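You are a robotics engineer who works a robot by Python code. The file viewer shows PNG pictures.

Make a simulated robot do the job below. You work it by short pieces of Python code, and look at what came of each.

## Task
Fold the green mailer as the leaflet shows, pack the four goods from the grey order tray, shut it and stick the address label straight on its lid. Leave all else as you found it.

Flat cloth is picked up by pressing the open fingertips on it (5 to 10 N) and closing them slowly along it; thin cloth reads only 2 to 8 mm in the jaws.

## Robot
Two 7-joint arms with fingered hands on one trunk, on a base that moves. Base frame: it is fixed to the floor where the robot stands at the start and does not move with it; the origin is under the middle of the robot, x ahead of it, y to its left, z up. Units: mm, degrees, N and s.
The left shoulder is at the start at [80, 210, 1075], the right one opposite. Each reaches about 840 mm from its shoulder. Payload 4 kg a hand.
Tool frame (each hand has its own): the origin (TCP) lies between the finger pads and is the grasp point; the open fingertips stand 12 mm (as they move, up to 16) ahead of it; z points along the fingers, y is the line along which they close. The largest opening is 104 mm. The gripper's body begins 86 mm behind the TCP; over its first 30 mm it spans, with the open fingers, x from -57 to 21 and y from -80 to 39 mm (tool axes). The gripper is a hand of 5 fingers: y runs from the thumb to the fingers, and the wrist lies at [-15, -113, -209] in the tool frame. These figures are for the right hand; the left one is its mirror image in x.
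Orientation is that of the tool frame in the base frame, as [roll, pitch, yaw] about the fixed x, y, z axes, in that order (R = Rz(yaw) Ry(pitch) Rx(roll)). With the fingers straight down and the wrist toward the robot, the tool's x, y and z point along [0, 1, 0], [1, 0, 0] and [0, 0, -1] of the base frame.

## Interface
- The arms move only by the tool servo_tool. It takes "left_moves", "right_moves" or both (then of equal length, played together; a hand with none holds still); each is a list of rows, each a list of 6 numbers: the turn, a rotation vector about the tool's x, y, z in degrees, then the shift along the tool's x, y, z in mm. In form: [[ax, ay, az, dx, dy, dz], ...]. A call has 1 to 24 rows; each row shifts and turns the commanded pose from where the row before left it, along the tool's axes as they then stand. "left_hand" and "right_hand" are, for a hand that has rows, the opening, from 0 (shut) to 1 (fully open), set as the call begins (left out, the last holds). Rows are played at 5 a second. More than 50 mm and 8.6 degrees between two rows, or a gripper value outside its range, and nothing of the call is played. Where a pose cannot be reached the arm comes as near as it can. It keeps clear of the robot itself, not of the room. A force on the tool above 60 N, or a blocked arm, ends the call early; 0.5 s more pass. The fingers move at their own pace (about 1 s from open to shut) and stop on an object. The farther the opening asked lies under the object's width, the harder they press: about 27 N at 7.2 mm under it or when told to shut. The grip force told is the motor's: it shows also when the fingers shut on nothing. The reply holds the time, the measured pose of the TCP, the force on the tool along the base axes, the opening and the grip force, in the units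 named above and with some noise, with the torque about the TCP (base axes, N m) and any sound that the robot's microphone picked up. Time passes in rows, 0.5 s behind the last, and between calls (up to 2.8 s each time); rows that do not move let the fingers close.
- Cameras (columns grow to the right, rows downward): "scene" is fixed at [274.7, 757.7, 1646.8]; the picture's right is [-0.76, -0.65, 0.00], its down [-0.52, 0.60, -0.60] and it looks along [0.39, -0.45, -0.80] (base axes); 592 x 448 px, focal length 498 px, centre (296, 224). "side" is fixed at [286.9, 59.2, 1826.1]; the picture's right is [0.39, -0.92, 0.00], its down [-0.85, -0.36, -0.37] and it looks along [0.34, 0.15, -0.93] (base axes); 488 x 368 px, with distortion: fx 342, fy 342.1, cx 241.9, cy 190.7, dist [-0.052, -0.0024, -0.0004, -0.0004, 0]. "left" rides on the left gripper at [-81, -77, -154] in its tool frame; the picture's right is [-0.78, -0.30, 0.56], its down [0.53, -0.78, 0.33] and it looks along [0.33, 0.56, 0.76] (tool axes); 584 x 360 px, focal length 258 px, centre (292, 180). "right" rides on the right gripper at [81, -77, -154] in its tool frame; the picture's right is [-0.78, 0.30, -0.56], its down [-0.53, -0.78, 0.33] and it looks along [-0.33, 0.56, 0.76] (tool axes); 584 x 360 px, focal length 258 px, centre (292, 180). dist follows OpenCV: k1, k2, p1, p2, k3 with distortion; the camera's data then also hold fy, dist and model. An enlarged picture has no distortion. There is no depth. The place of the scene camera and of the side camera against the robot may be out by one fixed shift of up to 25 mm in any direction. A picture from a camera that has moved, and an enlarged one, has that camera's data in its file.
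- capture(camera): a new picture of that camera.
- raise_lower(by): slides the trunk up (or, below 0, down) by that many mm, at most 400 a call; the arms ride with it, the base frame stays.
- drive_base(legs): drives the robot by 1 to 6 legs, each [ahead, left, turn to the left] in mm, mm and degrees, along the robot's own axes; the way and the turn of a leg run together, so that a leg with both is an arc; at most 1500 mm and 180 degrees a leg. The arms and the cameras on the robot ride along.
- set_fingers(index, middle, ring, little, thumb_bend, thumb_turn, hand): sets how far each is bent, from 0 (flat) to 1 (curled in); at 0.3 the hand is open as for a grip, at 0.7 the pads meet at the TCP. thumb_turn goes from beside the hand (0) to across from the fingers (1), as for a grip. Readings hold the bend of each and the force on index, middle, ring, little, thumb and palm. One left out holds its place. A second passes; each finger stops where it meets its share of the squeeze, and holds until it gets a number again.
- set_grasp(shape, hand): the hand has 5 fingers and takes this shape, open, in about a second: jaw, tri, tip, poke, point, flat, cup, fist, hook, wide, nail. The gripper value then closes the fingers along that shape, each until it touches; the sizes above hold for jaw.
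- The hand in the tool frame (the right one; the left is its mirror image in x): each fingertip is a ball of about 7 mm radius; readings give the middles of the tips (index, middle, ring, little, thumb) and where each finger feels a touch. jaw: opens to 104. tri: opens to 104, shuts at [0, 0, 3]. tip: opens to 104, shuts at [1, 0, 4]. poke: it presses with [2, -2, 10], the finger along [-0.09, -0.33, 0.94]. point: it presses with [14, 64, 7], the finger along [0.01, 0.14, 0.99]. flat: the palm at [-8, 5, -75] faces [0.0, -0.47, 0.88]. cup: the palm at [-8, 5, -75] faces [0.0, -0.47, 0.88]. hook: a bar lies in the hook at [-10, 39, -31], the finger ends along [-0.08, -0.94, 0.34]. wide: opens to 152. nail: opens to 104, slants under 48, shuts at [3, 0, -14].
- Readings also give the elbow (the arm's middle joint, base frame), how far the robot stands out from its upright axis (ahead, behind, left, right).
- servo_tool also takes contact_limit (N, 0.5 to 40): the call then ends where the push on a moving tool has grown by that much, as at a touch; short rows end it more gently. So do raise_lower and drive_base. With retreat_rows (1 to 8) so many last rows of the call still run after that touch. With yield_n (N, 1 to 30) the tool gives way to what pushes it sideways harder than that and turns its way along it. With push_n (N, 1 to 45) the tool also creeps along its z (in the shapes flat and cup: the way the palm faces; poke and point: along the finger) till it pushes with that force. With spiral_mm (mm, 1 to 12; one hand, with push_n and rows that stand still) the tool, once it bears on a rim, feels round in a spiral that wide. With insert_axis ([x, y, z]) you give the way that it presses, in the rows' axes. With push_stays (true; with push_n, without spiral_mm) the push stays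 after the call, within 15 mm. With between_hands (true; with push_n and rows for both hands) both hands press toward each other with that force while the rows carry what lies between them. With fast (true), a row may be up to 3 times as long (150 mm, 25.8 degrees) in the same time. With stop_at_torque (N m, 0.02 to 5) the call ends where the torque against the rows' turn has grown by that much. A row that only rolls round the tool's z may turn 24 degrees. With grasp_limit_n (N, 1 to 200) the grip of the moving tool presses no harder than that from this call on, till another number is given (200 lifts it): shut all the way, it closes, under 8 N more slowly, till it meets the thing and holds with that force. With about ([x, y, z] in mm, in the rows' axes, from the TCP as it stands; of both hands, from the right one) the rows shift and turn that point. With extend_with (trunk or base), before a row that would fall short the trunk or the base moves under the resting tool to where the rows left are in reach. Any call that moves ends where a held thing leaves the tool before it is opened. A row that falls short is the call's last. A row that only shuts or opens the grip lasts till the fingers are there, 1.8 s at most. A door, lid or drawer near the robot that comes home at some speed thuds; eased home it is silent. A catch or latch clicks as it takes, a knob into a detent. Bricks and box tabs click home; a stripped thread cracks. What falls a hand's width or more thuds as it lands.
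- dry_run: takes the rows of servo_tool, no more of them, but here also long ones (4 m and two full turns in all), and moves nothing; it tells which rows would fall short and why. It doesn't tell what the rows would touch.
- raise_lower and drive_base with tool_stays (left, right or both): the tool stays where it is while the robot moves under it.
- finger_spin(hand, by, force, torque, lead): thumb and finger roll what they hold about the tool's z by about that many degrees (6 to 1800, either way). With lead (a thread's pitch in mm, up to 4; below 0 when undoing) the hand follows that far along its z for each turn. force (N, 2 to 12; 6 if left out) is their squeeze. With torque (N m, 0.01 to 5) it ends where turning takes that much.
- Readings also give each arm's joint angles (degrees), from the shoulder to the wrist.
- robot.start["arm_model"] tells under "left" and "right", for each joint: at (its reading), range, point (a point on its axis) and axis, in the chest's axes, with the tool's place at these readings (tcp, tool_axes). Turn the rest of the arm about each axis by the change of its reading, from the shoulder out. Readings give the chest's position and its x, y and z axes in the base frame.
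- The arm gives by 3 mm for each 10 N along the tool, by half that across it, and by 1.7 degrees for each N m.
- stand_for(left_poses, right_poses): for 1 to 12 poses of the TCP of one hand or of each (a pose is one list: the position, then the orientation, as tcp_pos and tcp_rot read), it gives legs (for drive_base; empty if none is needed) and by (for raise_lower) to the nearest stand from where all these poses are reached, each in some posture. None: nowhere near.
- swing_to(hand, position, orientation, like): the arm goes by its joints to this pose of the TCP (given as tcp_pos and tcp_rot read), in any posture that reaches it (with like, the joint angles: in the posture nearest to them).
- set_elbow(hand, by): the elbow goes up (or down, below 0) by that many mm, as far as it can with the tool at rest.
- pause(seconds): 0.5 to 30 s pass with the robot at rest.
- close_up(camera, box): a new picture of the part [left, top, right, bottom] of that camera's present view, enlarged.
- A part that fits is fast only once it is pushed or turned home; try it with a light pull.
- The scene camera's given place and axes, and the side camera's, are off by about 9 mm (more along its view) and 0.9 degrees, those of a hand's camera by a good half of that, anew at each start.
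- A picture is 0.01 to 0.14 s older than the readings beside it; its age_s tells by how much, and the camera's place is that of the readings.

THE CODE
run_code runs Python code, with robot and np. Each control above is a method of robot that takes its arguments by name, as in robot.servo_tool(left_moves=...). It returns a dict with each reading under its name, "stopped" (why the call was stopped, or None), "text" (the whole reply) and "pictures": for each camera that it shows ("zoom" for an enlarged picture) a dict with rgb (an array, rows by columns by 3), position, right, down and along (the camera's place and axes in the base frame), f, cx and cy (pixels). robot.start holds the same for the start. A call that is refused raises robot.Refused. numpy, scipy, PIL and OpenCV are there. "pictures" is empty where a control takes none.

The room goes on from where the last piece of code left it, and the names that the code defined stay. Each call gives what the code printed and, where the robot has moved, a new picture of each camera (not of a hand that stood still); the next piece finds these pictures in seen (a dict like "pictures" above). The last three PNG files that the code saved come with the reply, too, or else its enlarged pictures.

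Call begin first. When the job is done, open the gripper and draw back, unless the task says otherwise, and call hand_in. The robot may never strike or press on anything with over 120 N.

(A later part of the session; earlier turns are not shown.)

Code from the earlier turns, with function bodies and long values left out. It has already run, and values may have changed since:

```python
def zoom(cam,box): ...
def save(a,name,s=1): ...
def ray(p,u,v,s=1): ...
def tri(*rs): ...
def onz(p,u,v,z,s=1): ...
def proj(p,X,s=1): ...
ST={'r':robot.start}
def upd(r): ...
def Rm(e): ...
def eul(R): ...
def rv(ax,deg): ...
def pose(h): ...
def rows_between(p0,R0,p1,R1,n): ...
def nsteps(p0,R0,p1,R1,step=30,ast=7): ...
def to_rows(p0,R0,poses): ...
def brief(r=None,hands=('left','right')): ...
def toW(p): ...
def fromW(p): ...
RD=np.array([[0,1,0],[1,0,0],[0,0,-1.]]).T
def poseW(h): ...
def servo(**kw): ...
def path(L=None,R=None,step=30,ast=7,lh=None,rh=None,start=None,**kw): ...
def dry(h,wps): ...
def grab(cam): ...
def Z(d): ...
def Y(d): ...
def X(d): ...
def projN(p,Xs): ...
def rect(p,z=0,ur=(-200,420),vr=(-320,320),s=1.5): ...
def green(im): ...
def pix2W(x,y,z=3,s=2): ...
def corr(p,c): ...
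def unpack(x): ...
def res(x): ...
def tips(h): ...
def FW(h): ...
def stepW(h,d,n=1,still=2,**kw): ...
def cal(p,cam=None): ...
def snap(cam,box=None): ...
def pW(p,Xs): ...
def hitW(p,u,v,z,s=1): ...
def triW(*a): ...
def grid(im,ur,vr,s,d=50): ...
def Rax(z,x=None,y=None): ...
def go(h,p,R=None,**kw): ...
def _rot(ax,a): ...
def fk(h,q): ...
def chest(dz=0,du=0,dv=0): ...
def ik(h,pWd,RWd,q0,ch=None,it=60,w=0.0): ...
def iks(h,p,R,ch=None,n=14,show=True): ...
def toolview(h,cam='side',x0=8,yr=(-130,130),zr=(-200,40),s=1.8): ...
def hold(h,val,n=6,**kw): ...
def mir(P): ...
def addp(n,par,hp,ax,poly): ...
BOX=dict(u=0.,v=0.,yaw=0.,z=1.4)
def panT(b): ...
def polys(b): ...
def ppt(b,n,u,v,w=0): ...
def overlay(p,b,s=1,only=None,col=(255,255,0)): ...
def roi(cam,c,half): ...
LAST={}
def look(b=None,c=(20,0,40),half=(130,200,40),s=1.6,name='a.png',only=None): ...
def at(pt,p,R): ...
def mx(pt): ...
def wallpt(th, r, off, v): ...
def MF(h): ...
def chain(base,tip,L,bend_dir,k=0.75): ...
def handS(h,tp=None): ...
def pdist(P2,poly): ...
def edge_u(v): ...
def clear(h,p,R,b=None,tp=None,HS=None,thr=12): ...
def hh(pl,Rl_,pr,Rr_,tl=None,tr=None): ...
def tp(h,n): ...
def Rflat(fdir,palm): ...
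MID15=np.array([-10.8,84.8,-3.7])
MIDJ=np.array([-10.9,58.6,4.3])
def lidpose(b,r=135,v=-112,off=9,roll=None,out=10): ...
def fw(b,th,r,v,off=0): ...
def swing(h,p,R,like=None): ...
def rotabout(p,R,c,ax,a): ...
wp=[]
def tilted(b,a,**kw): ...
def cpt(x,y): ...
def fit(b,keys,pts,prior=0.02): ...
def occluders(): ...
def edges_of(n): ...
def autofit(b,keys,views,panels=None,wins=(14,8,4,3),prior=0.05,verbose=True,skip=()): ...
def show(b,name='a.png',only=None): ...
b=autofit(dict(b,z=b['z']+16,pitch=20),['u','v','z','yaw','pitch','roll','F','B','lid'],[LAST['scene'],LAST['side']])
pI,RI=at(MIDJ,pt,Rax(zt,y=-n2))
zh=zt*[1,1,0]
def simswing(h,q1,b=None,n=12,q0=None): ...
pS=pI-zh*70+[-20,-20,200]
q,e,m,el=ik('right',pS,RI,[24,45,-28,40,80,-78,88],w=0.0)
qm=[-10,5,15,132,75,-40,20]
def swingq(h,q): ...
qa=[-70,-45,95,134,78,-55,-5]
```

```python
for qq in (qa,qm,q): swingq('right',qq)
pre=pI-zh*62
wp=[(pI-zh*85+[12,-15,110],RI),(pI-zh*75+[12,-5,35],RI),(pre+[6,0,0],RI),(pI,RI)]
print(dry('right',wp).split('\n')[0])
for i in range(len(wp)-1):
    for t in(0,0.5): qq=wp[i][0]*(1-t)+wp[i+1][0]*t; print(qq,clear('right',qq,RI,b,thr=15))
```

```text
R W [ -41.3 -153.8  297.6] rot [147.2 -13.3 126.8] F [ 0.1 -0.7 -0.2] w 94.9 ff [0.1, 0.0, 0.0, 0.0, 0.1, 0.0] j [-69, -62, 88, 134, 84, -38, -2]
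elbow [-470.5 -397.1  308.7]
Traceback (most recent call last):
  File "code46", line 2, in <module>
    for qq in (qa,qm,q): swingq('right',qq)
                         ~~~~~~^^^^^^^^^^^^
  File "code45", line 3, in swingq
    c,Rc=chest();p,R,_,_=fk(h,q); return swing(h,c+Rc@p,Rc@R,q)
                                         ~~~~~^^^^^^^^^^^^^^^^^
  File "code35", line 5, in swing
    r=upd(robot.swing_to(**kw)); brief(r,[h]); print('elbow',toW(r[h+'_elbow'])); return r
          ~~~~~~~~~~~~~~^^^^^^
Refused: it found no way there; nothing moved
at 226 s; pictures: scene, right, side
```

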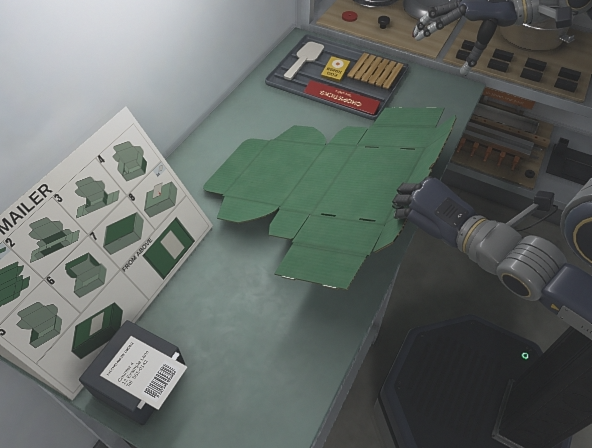

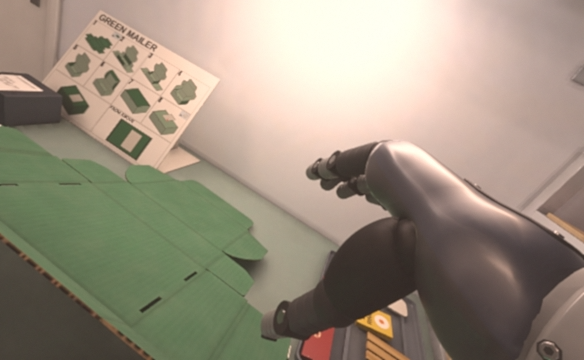

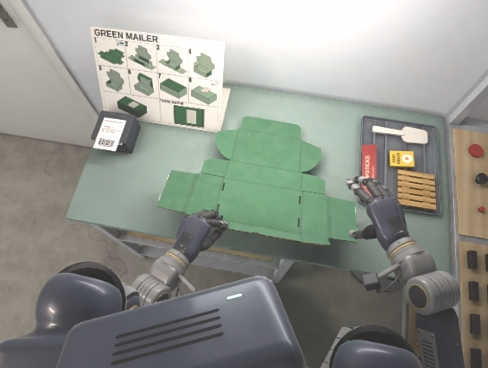

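```python
r=upd(robot.set_elbow(hand='right',by=-200)); brief(r,['right']); print(toW(r['right_elbow']))
print(dry('right',[((60,-170,330),Rax((0.6,0.7,-0.1),x=(0,0,1))),(pS,RI),(pI-zh*60,RI),(pI,RI)]).split('\n')[0])
```

```text
R W [ -40.5 -152.   297.2] rot [147.2 -13.4 126.8] F [-0.1 -0.8 -0.2] w 94.9 ff [0.0, 0.0, 0.1, 0.0, 0.1, 0.0] j [-97, -14, 135, 134, 68, -87, -16]
[-363.1 -217.6  153.6]
right hand would fall short: row 2, 3, 4 (row 2: joint 1, 2 at its end (1 is at the shoulder); short by 30.0 mm and 29.0 degrees; another posture of the arm reaches the last pose; with extend_with the robot looks for a place from which the rows are in reach)
at 230 s; pictures: scene, side
```

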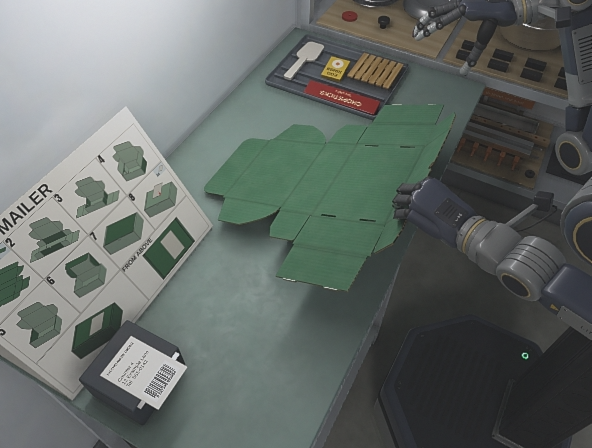

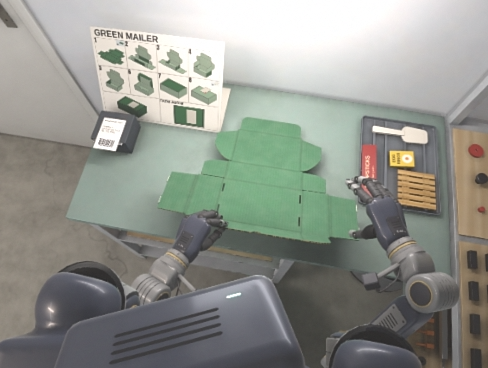

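```python
qb=[45,14,-10,128,70,-80,-10]
simswing('right',qb,b,n=6); brief()
try: swingq('right',qb)
except robot.Refused as e: print(e)
print(dry('right',[((60,-170,330),Rax((0.6,0.7,-0.1),x=(0,0,1))),(pS,RI),(pI-zh*60,RI),(pI,RI)]).split('\n')[0])
```

```text
0.0 [ -42. -153.  298.] el [-364. -217.  154.] wr [-212. -281.  406.] {}
0.2 [ -51. -138.  273.] el [-390. -186.  151.] wr [-213. -279.  376.] {}
0.4 [ -43. -120.  280.] el [-385. -154.  149.] wr [-208. -272.  361.] {}
0.6 [ -25. -113.  310.] el [-360. -141.  148.] wr [-196. -270.  365.] {}
0.8 [  -8. -120.  340.] el [-332. -157.  149.] wr [-184. -275.  382.] {}
1.0 [   1. -136.  349.] el [-322. -196.  152.] wr [-178. -286.  400.] {}
L W [-113.4  133.1  198.4] rot [140.1  19.7  84.5] F [-1.  -0.1 -1.6] w 0.0 ff [7.5, 0.7, 1.1, 1.0, 10.6, 0.0] j [-16, -53, -5, 138, 12, -8, 4]
R W [ -40.5 -152.   297.2] rot [147.2 -13.4 126.8] F [-0.1 -0.8 -0.2] w 94.9 ff [0.0, 0.0, 0.1, 0.0, 0.1, 0.0] j [-97, -14, 135, 134, 68, -87, -16]
R W [   1.  -136.4  348. ] rot [133.9 -24.6 130.7] F [0.2 0.3 0. ] w 94.9 ff [0.0, 0.1, 0.1, 0.0, 0.0, 0.0] j [43, 14, -8, 128, 70, -80, -10]
elbow [-317.8 -192.7  149.8]
every row is in reach
at 237 s; pictures: scene, right, side
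```

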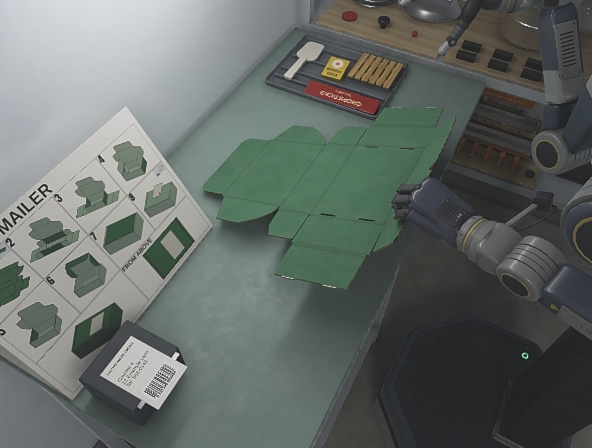

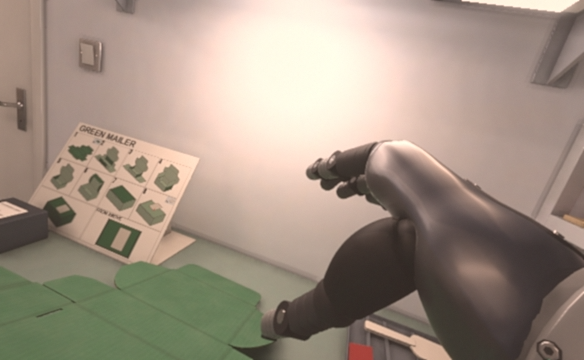

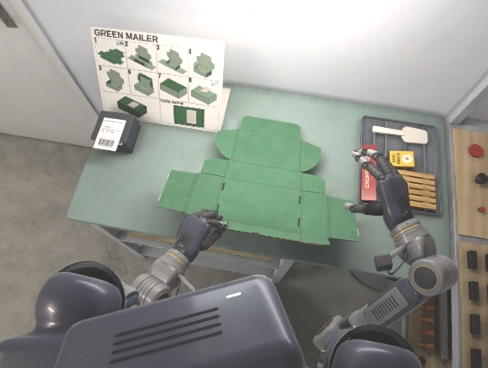

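```python
def chk(h,wps,b,thr=12,HS=None,n=3):
    c=poseW(h);HS=HS or handS(h);worst={}
    for p,R in wps:
        for pp,RR in rows_between(*c,np.array(p,float),R,n):
            for k,v in clear(h,pp,RR,b,HS=HS,thr=thr).items():
                if k not in worst or v[0]<worst[k][0]: worst[k]=(*v,pp.round().tolist())
        c=(np.array(p,float),R)
    t=dry(h,wps).split('\n')[0]; print(h,t[:230],'|',worst); return t.startswith('every')
pre=pI-zh*62
wp=[((60,-170,330),Rax((0.6,0.7,-0.1),x=(0,0,1))),(pS,RI),(pI-zh*80+[15,-10,110],RI),(pI-zh*72+[15,-5,35],RI),(pre+[10,0,4],RI)]
if chk('right',wp,b):
    path(R=wp[:3]); r=path(R=wp[3:],step=12); brief(r); print(toW(r['right_elbow']))
    look(None,c=(100,0,60),half=(150,200,50)); b=autofit(b,['u','v','z','yaw','pitch','roll','F','B','lid'],[LAST['scene'],LAST['side']])
```

```text
right every row is in reach | {'eBR': (11.4, 'lit3', [184.0, -152.0, 109.0]), 'tray': (10.5, 'palm', [183.0, -142.0, 88.0])}
L W [-113.1  132.8  198.3] rot [140.3  19.6  84.5] F [ 0.1  0.6 -0.6] w 0.0 ff [8.7, 0.8, 1.1, 0.9, 11.7, 0.1] j [-16, -53, -5, 138, 12, -8, 4]
R W [ 182.9 -144.4   87. ] rot [-81.7   9.3 -11.9] F [ 0.4  0.5 -0.9] w 94.9 ff [0.0, 0.1, 0.0, 0.0, 0.0, 0.0] j [26, 44, -6, 34, 66, -87, 87]
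[-184.3 -236.4  216.1]
{'u': -8.2, 'v': 53.7, 'z': 118.0, 'yaw': 3.9, 'pitch': 19.8, 'roll': 3.1, 'F': 38.8, 'B': 1.6, 'lid': 1.8} n 523 med 0.44
at 249 s; pictures: scene, right, side, a.png
```

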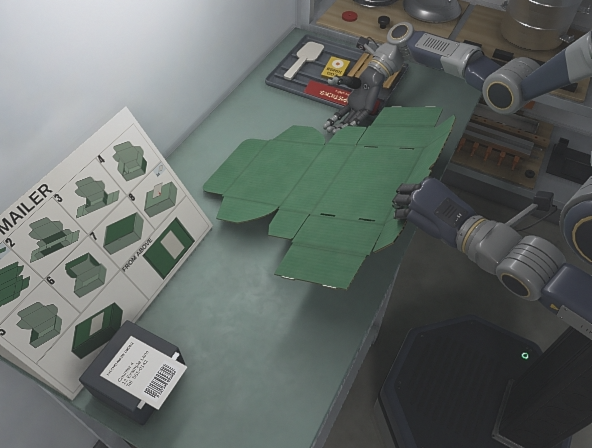

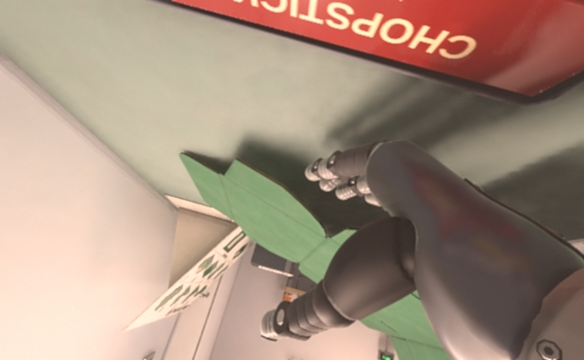

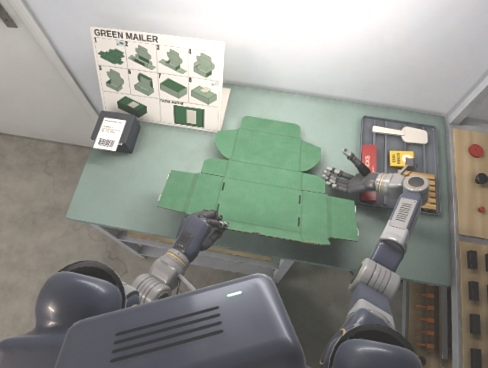

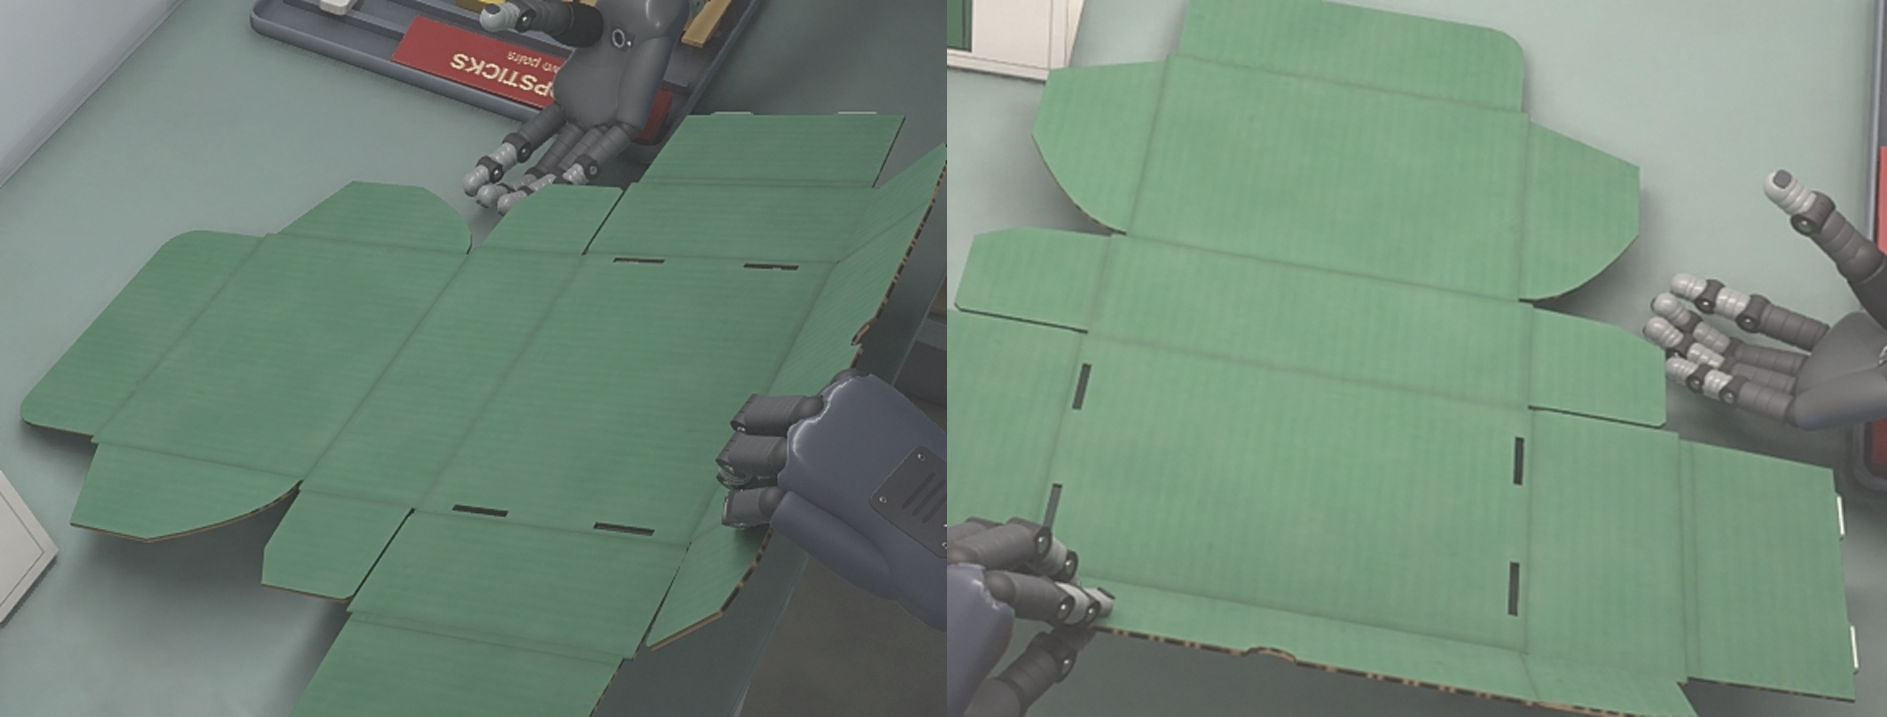

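```python
r=path(R=[(pI+[4,6,-1],RI)],step=6); brief(r,['right']); print(tips('right'))
pL,RL=poseW('left'); pR,RR=poseW('right')
RL2=Y(-42)@X(-25)@RD
r=path(L=[(np.array([-125,133,130.]),RL),(np.array([-139,133,48.]),RL2)],R=[(pR+[0,0,8],RI),(pR+[-2,4,24],Y(-12)@RI)],step=6); brief(r); print(tips('right'))
look(None,c=(60,50,60),half=(190,230,50)); b=autofit(tilted(dict(BOX,u=-23,v=53,yaw=3),10,F=40,B=0,lid=0),['u','v','z','yaw','pitch','roll','F','B','lid'],[LAST['scene'],LAST['side']],wins=(20,12,6,3)); show(b)
```

```text
R W [201.5 -79.9  82.4] rot [-82.5   9.2 -12. ] F [0.  0.  0.3] w 94.9 ff [0.0, 0.0, 0.0, 0.1, 0.0, 0.0] j [18, 43, -6, 35, 66, -81, 92]
[[202.6 -68.8  23.3]
 [187.6 -61.3  27.3]
 [170.8 -58.   29. ]
 [149.2 -70.5  30.4]
 [207.1 -89.3 141. ]]
L W [-138.7  133.5   49.5] rot [135.1  18.3  83.7] F [0.4 0.1 0.4] w 0.0 ff [10.2, 1.7, 1.2, 0.0, 12.5, 0.1] j [-21, -48, -5, 103, 11, 28, 6]
R W [199.  -76.7 107.8] rot [-76.9  -1.9 -11.2] F [ 0.2 -0.5 -0.8] w 94.9 ff [0.0, 0.0, 0.2, 0.5, 0.0, 0.0] j [17, 38, -4, 42, 70, -79, 82]
[[212.6 -64.6  50.5]
 [197.  -57.2  51.2]
 [179.9 -54.4  48.6]
 [158.1 -66.1  46.2]
 [192.  -87.1 166.1]]
{'u': -10.2, 'v': 57.4, 'z': 31.3, 'yaw': 6.3, 'pitch': -5.3, 'roll': -6.7, 'F': 43.6, 'B': -1.3, 'lid': 0.9} n 555 med 0.58
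at 260 s; pictures: scene, right, left, side, a.png
```

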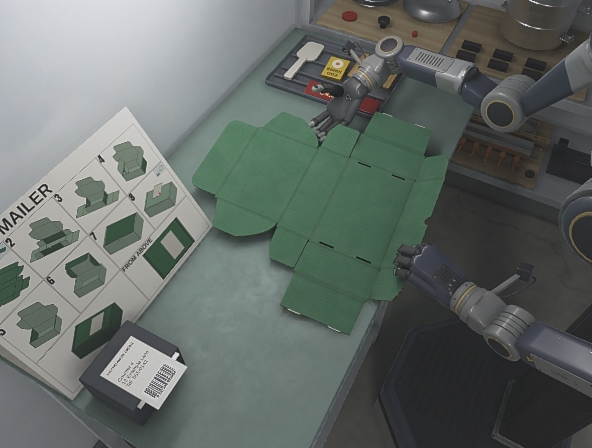

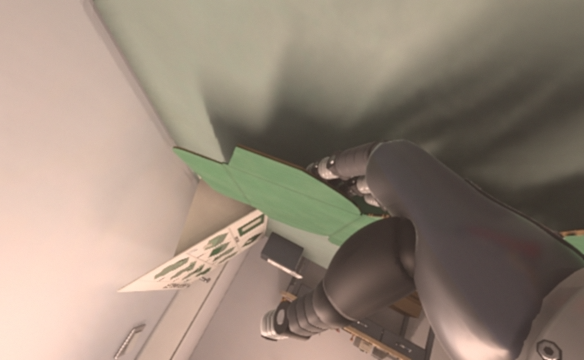

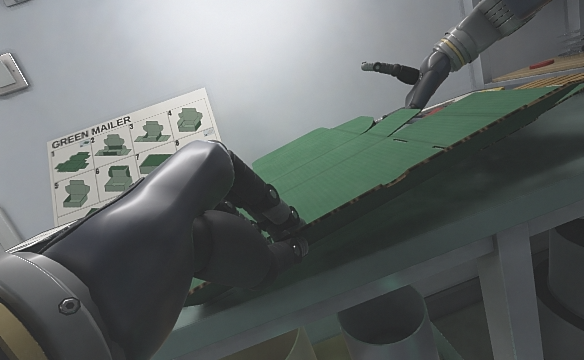

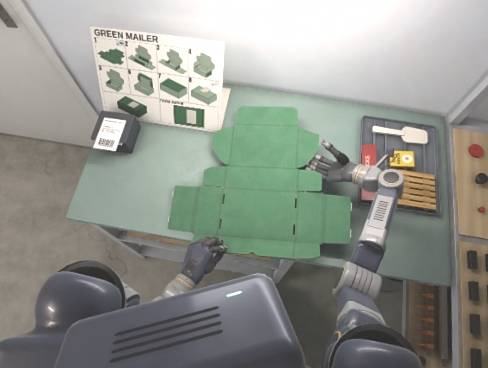

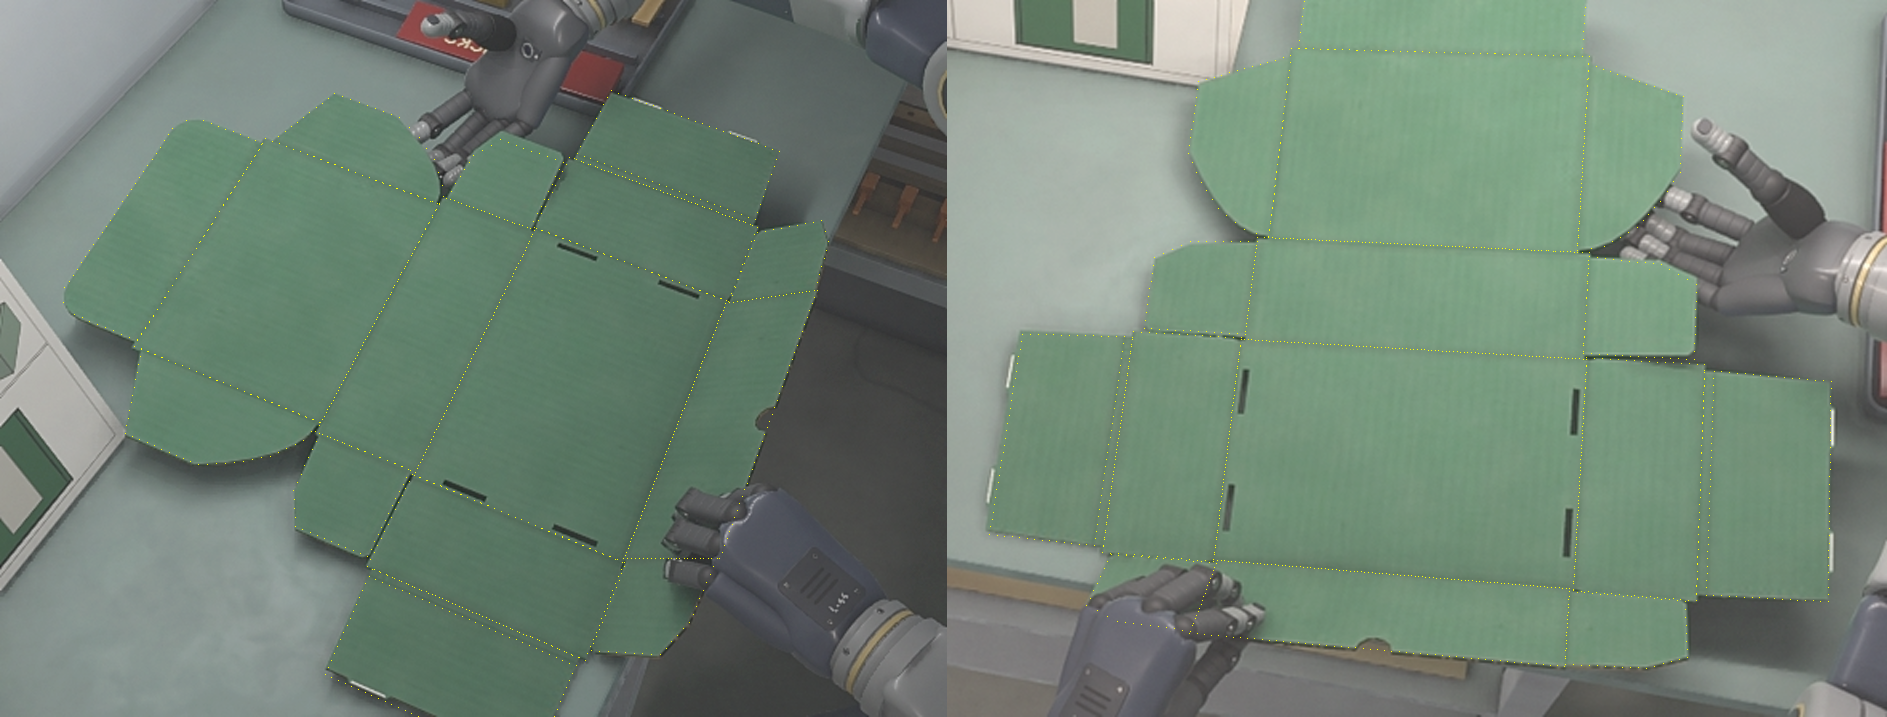

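```python
pL,RL=poseW('left'); pR,RR=poseW('right')
r=path(L=[(pL+[0,-3,-3],Z(-6)@RL)],R=[(pR+[8,0,0],RR)],step=3,ast=1); brief(r); print(tips('right'))
look(None,c=(60,50,60),half=(190,230,50)); b=autofit(dict(b,yaw=1.5,u=b['u']-8,v=b['v']-10),['u','v','z','yaw','pitch','roll','F','B','lid'],[LAST['scene'],LAST['side']],wins=(20,12,6,3)); show(b)
def inpan(b,n,Xs): R,t=panT(b)[n]; return (np.array(Xs)-t)@R
print(inpan(b,'lid',tips('right')))
```

```text
L W [-137.8  129.6   46.5] rot [134.8  18.3  77.9] F [0.2 1.1 1.3] w 0.0 ff [11.0, 1.6, 1.2, 0.1, 13.3, 0.0] j [-30, -47, 0, 102, 10, 28, 10]
R W [206.2 -74.8 107.1] rot [-76.9  -1.8 -11.4] F [ 0.  -0.3 -0.3] w 94.9 ff [0.0, 0.0, 0.1, 0.6, 0.0, 0.0] j [17, 40, -3, 39, 70, -78, 82]
[[219.8 -62.7  49.7]
 [204.2 -55.2  50.6]
 [187.1 -52.4  47.9]
 [165.2 -64.   45.5]
 [199.2 -85.2 165.4]]
{'u': -8.6, 'v': 57.8, 'z': 29.3, 'yaw': 7.3, 'pitch': -7.0, 'roll': -5.1, 'F': 44.0, 'B': -1.9, 'lid': 1.0} n 560 med 0.63
[[ 212.4 -147.4  -15.2]
 [ 198.1 -138.3  -12. ]
 [ 181.3 -133.3  -12.4]
 [ 158.  -142.1  -13.1]
 [ 201.6 -177.5  100.1]]
at 263 s; pictures: scene, right, left, side, a.png
```

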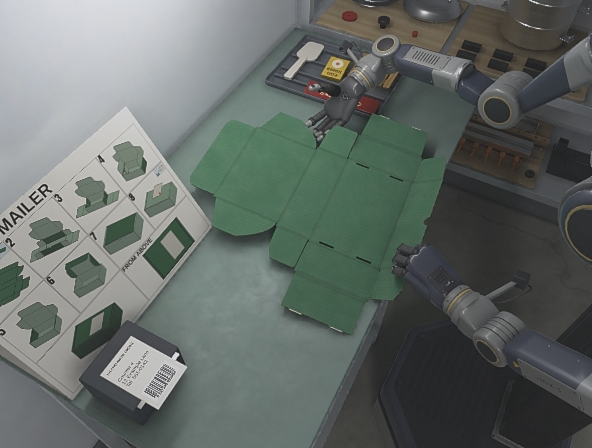

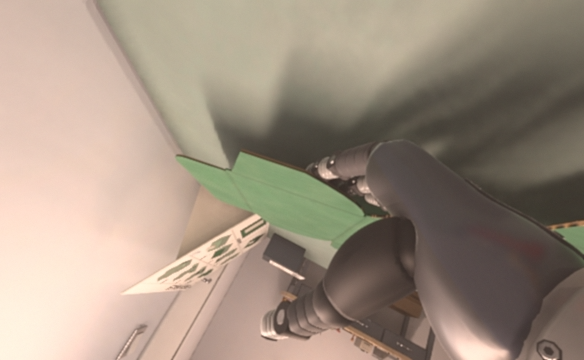

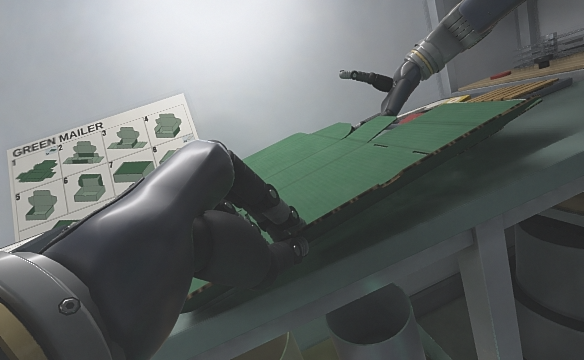

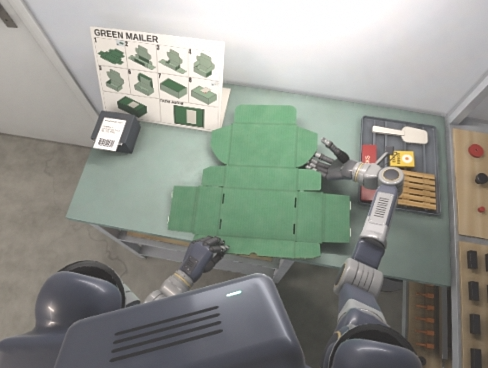

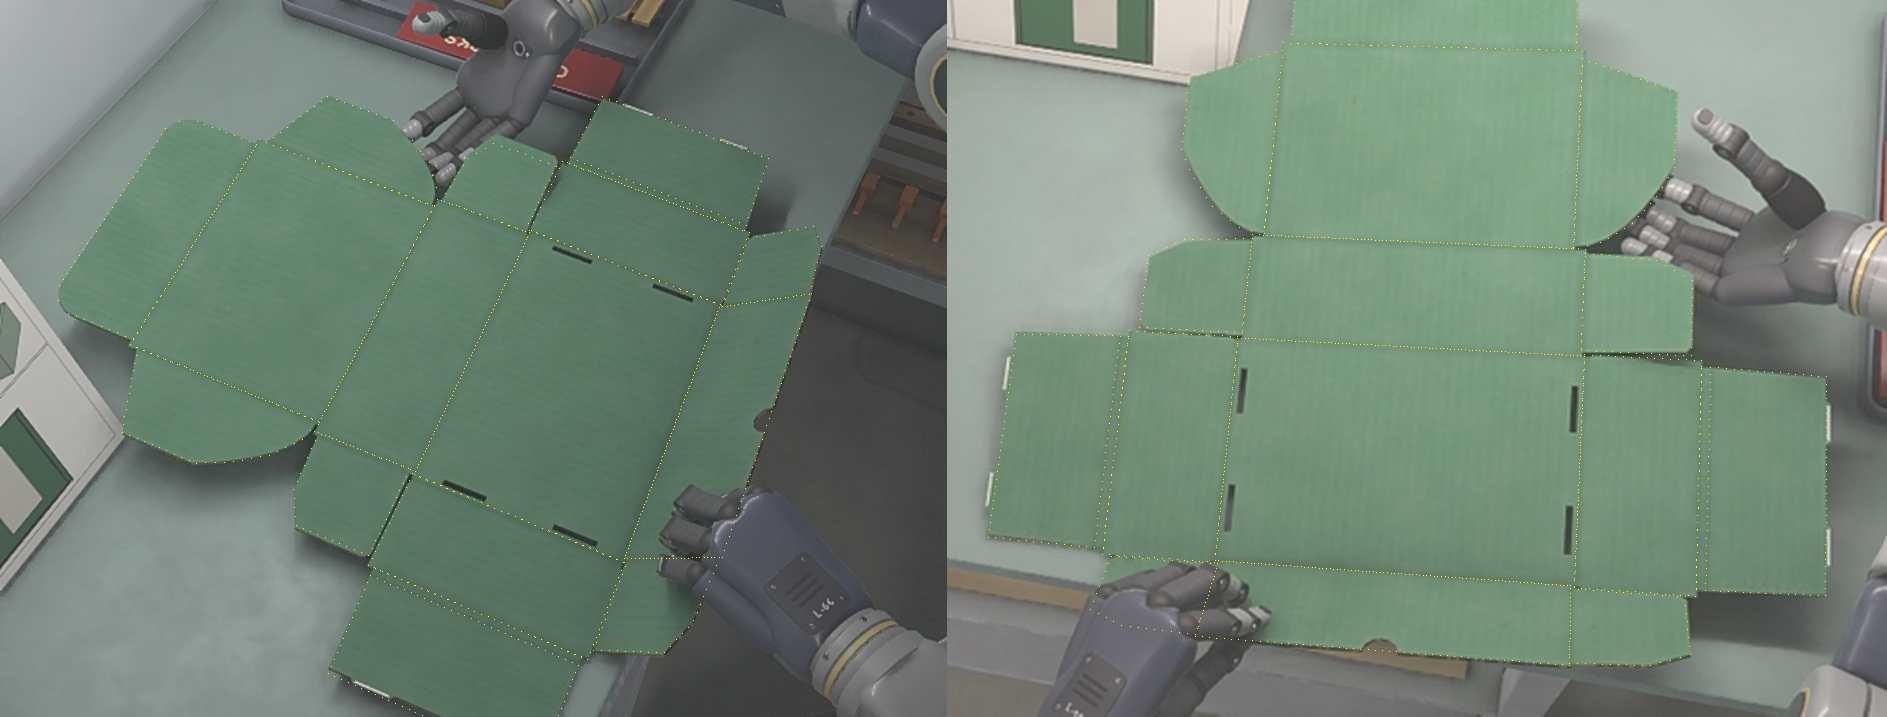

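```python
pL,RL=poseW('left'); pR,RR=poseW('right'); tm=tips('right')[1]
r=path(L=[(pL+[-2,0,0],RL)],R=[(pR+[-22,-4,0],RR)],step=3); 
R2=Z(4)@X(6)@Y(-10)@RR
r=path(R=[at(MIDJ,tm+[-26,-8,8],R2)],step=3,ast=2); brief(r); print(tips('right'))
look(None,c=(60,50,60),half=(190,230,50)); b=autofit(dict(b,yaw=1.5,u=b['u']-8,v=b['v']-10),['u','v','z','yaw','pitch','roll','F','B','lid'],[LAST['scene'],LAST['side']],wins=(20,12,6,3)); show(b)
print(inpan(b,'lid',tips('right')))
```

```text
L W [-140.   129.2   45.2] rot [134.8  18.4  77.9] F [-1.4  0.5  0.8] w 0.0 ff [10.6, 1.0, 1.4, 0.1, 13.1, 0.0] j [-30, -48, 0, 102, 10, 28, 10]
R W [172.5 -88.  111.2] rot [-67.5  -8.9  -9. ] F [-0.2  0.  -0.9] w 96.2 ff [0.1, 0.5, 0.0, 0.1, 0.0, 0.0] j [19, 36, 0, 39, 77, -83, 67]
[[ 194.8  -68.9   58.7]
 [ 179.   -62.6   56.5]
 [ 162.3  -60.    52.2]
 [ 143.5  -73.    48.9]
 [ 156.4 -105.2  166. ]]
{'u': -15.2, 'v': 50.9, 'z': 30.9, 'yaw': 4.6, 'pitch': -9.4, 'roll': -4.7, 'F': 46.9, 'B': -1.4, 'lid': 0.2} n 600 med 0.58
[[ 201.9 -135.4  -13.5]
 [ 186.5 -127.9  -12.9]
 [ 169.6 -123.8  -14.4]
 [ 149.6 -135.2  -15.8]
 [ 176.5 -177.6   95.5]]
at 269 s; pictures: scene, right, side, a.png
```

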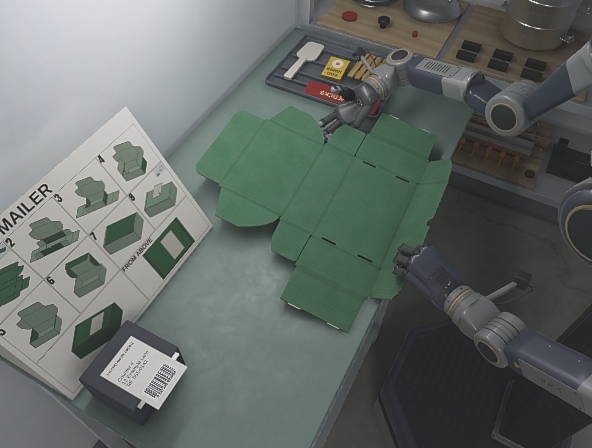

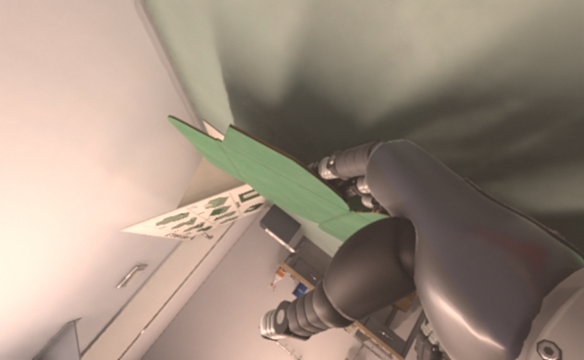

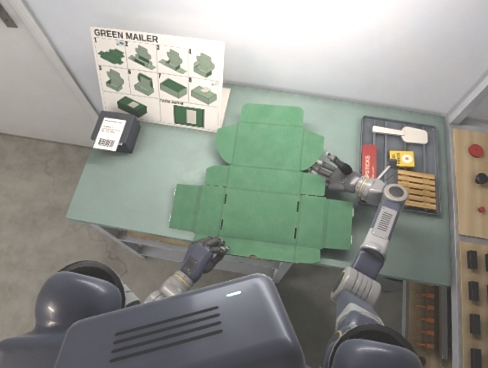

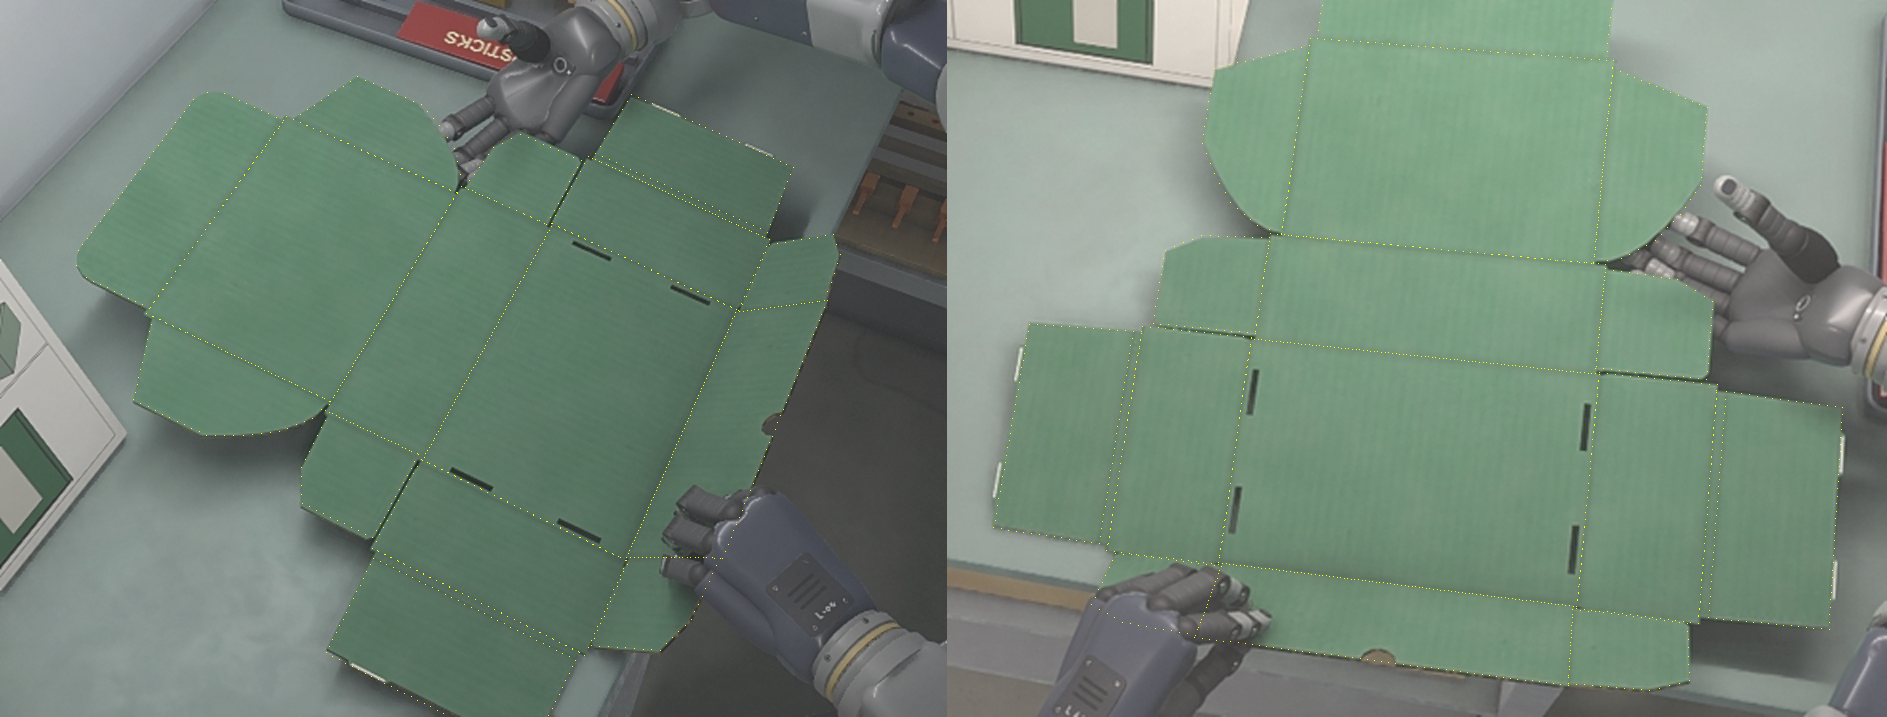

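```python
BF=dict(u=-16,v=51,z=1.4,yaw=4,F=46)
def boxpt(b,p): return np.array([b['u'],b['v'],0])+Z(b['yaw'])@np.array(p,float)
POKE=np.array([3.2,-2.1,2.3]); PNT=np.array([13.8,62.5,0.])
for nm,pt in(('poke',POKE),('point',PNT),('cup15',MID15)):
  HS=handS('left',tp('left',nm))
  for pit in(10,25,40):
    for yaw in(-75,-95):
      for uv in((-40,70),(-45,95)):
        R=Z(yaw+4)@Y(-pit)@RD; p,R=at(mx(pt),boxpt(BF,(*uv,10)),R)
        c1=clear('left',p,R,dict(BF,B=122,lid=12,DR=10),HS=HS,thr=10); c1={k:v for k,v in c1.items() if not(v[1] in('idx3','mid3','rng3') and k in('base','table','SL'))}
        print(nm,pit,yaw,uv,c1)
```

```text
poke 10 -75 (-40, 70) {'lid': (-14.8, 'palm'), 'DL': (-36.1, 'wrist')}
poke 10 -75 (-45, 95) {'lid': (-9.9, 'lit1'), 'DL': (-18.5, 'palm')}
poke 10 -95 (-40, 70) {'lid': (-15.1, 'palm'), 'DL': (-19.0, 'palm')}
poke 10 -95 (-45, 95) {'lid': (-13.2, 'palm'), 'DL': (-19.3, 'palm')}
poke 25 -75 (-40, 70) {'lid': (-11.5, 'palm'), 'DL': (-14.8, 'palm')}
poke 25 -75 (-45, 95) {'lid': (0.0, 'rng1'), 'DL': (-13.4, 'palm')}
poke 25 -95 (-40, 70) {'lid': (-13.5, 'palm'), 'DL': (-18.6, 'palm')}
poke 25 -95 (-45, 95) {'lid': (-9.9, 'lit1'), 'DL': (-15.3, 'palm')}
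poke 40 -75 (-40, 70) {'lid': (3.9, 'rng1'), 'SL': (9.0, 'th2'), 'DL': (-5.2, 'palm')}
poke 40 -75 (-45, 95) {'SL': (6.2, 'th2'), 'DL': (-1.6, 'palm')}
poke 40 -95 (-40, 70) {'lid': (-10.0, 'lit1'), 'SL': (8.5, 'th2'), 'DL': (-16.3, 'palm')}
poke 40 -95 (-45, 95) {'lid': (7.0, 'rng1'), 'SL': (6.2, 'th2'), 'DL': (-15.1, 'palm')}
point 10 -75 (-40, 70) {'DL': (-11.0, 'palm')}
point 10 -75 (-45, 95) {'DL': (-4.4, 'palm')}
point 10 -95 (-40, 70) {'B': (5.2, 'lit1'), 'lid': (-4.2, 'rng1'), 'eBL': (6.4, 'lit1'), 'DL': (-16.7, 'palm')}
point 10 -95 (-45, 95) {'DL': (-13.7, 'palm')}
point 25 -75 (-40, 70) {'eFL': (8.9, 'th2'), 'SL': (-3.6, 'th2'), 'DL': (8.7, 'palm'), 'table': (-0.8, 'th2')}
point 25 -75 (-45, 95) {'eFL': (4.4, 'th2'), 'SL': (-3.6, 'th2'), 'PL': (9.1, 'th1'), 'table': (-0.8, 'th2')}
point 25 -95 (-40, 70) {'eBL': (2.3, 'lit1'), 'SL': (-3.6, 'th2'), 'DL': (-8.1, 'lit1'), 'table': (-0.8, 'th2')}
point 25 -95 (-45, 95) {'eBL': (8.3, 'lit1'), 'SL': (-3.6, 'th2'), 'PL': (8.6, 'th1'), 'IL': (10.0, 'th1'), 'DL': (3.9, 'palm'), 'table': (-0.8, 'th2')}
point 40 -75 (-40, 70) {'base': (-7.3, 'th3'), 'eFL': (-1.3, 'th1'), 'SL': (-9.7, 'th1'), 'PL': (2.7, 'th1'), 'IL': (1.1, 'wrist'), 'table': (-12.0, 'th1')}
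point 40 -75 (-45, 95) {'eFL': (-2.6, 'th1'), 'SL': (-9.7, 'th1'), 'PL': (-9.6, 'th1'), 'IL': (-9.2, 'th1'), 'table': (-12.0, 'th1')}
point 40 -95 (-40, 70) {'base': (-6.9, 'th3'), 'eBL': (-1.3, 'palm'), 'SL': (-9.7, 'th1'), 'PL': (1.1, 'th1'), 'IL': (0.8, 'wrist'), 'table': (-12.0, 'th1')}
point 40 -95 (-45, 95) {'eBL': (7.0, 'palm'), 'SL': (-9.7, 'th1'), 'PL': (-9.6, 'th1'), 'IL': (-9.6, 'th1'), 'table': (-12.0, 'th1')}
cup15 10 -75 (-40, 70) {'F': (-1.5, 'th2'), 'eFL': (-1.6, 'th2')}
cup15 10 -75 (-45, 95) {'F': (3.1, 'th3'), 'eFL': (-5.2, 'th2')}
cup15 10 -95 (-40, 70) {'DL': (-9.4, 'palm')}
cup15 10 -95 (-45, 95) {'F': (8.5, 'idx3'), 'eFL': (8.9, 'th2'), 'DL': (3.6, 'palm')}
cup15 25 -75 (-40, 70) {'F': (-9.4, 'th3'), 'eFL': (-13.2, 'th1')}
cup15 25 -75 (-45, 95) {'F': (1.1, 'th3'), 'eFL': (-10.0, 'th1')}
cup15 25 -95 (-40, 70) {'F': (8.1, 'th3'), 'eFL': (1.2, 'th2')}
cup15 25 -95 (-45, 95) {'F': (7.6, 'idx3'), 'eFL': (-2.4, 'th2')}
cup15 40 -75 (-40, 70) {'F': (-6.6, 'th3'), 'eFL': (-7.2, 'palm'), 'SL': (5.8, 'th1'), 'PL': (8.6, 'th1'), 'IL': (-5.7, 'wrist'), 'table': (-14.3, 'wrist')}
cup15 40 -75 (-45, 95) {'F': (5.4, 'idx3'), 'eFL': (-3.3, 'palm'), 'IL': (0.1, 'palm'), 'table': (-12.7, 'wrist')}
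cup15 40 -95 (-40, 70) {'F': (3.7, 'th3'), 'eFL': (-9.9, 'th2'), 'SL': (-12.0, 'th1'), 'PL': (-8.2, 'th1'), 'IL': (-10.4, 'wrist'), 'table': (-17.9, 'wrist')}
cup15 40 -95 (-45, 95) {'F': (6.6, 'idx3'), 'eFL': (-10.2, 'th2'), 'SL': (-8.7, 'th2'), 'PL': (-10.9, 'th1'), 'IL': (-11.6, 'th1'), 'table': (-17.9, 'wrist')}
at 269 s; pictures: none, as the robot has not moved
```

```python
def press(h,F,d=(0,0,-1),maxd=25,k=2.2):
    d=np.array(d,float);d/=np.linalg.norm(d);tot=0;f=0
    for i in range(10):
        st=float(np.clip((F-f)/k,0.8,5)); r=stepW(h,d*st,n=2,still=3); tot+=st; f=-MF(h)@d
        if f>=F*0.9 or tot>=maxd or r['stopped']: break
    print('press',h,'moved',round(tot,1),'F',MF(h),'ff',ST['r'][h+'_finger forces']); return f
pL,RL=poseW('left')
r=hold('left',0.3,6)
r=path(L=[(pL-RL[:,2]*40,RL),(np.array([-150,200,130.]),Z(-20)@Y(-20)@X(-15)@RD)],step=15)
upd(robot.set_grasp(shape='point',hand='left'))
look(None,c=(60,50,60),half=(190,230,50)); b=autofit(b,['u','v','z','yaw','pitch','roll','F','B','lid'],[LAST['scene'],LAST['side']],wins=(20,12,6,3)); show(b)
print(inpan(b,'lid',tips('right')),ST['r']['left_fingertips'])
Rl=Z(-68)@Y(-15)@RD; hp=ppt(b,'base',-45,88,9); print(hp)
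wpL=[at(mx(PNT),hp+[0,30,90],Rl),at(mx(PNT),hp+[0,0,15],Rl),at(mx(PNT),hp*[1,1,0]+[0,0,10],Rl)]
chk('left',wpL,b)
```

```text
{'u': -15.7, 'v': 51.4, 'z': 30.9, 'yaw': 4.4, 'pitch': -8.7, 'roll': -5.1, 'F': 44.2, 'B': -1.2, 'lid': 0.5} n 587 med 0.51
[[ 202.6 -134.7  -12.8]
 [ 186.7 -126.8  -12.6]
 [ 170.3 -123.3  -13.8]
 [ 148.9 -135.1  -17.6]
 [ 177.  -177.9   95.8]] [[-14.7, 62.7, 0.3], [9.8, -7.1, -54.6], [24.9, -11.4, -56.9], [37.2, -10.9, -60.6], [-18.1, 33.3, -26.7]]
[-67.  136.2  25.2]
left every row is in reach | {'base': (-8.0, 'idx3', [-77.0, 197.0, -6.0]), 'eFL': (6.1, 'th2', [-77.0, 197.0, -6.0]), 'SL': (2.8, 'th2', [-77.0, 197.0, -6.0]), 'table': (2.5, 'idx3', [-77.0, 197.0, -6.0])}
at 280 s; pictures: scene, left, side, a.png
```

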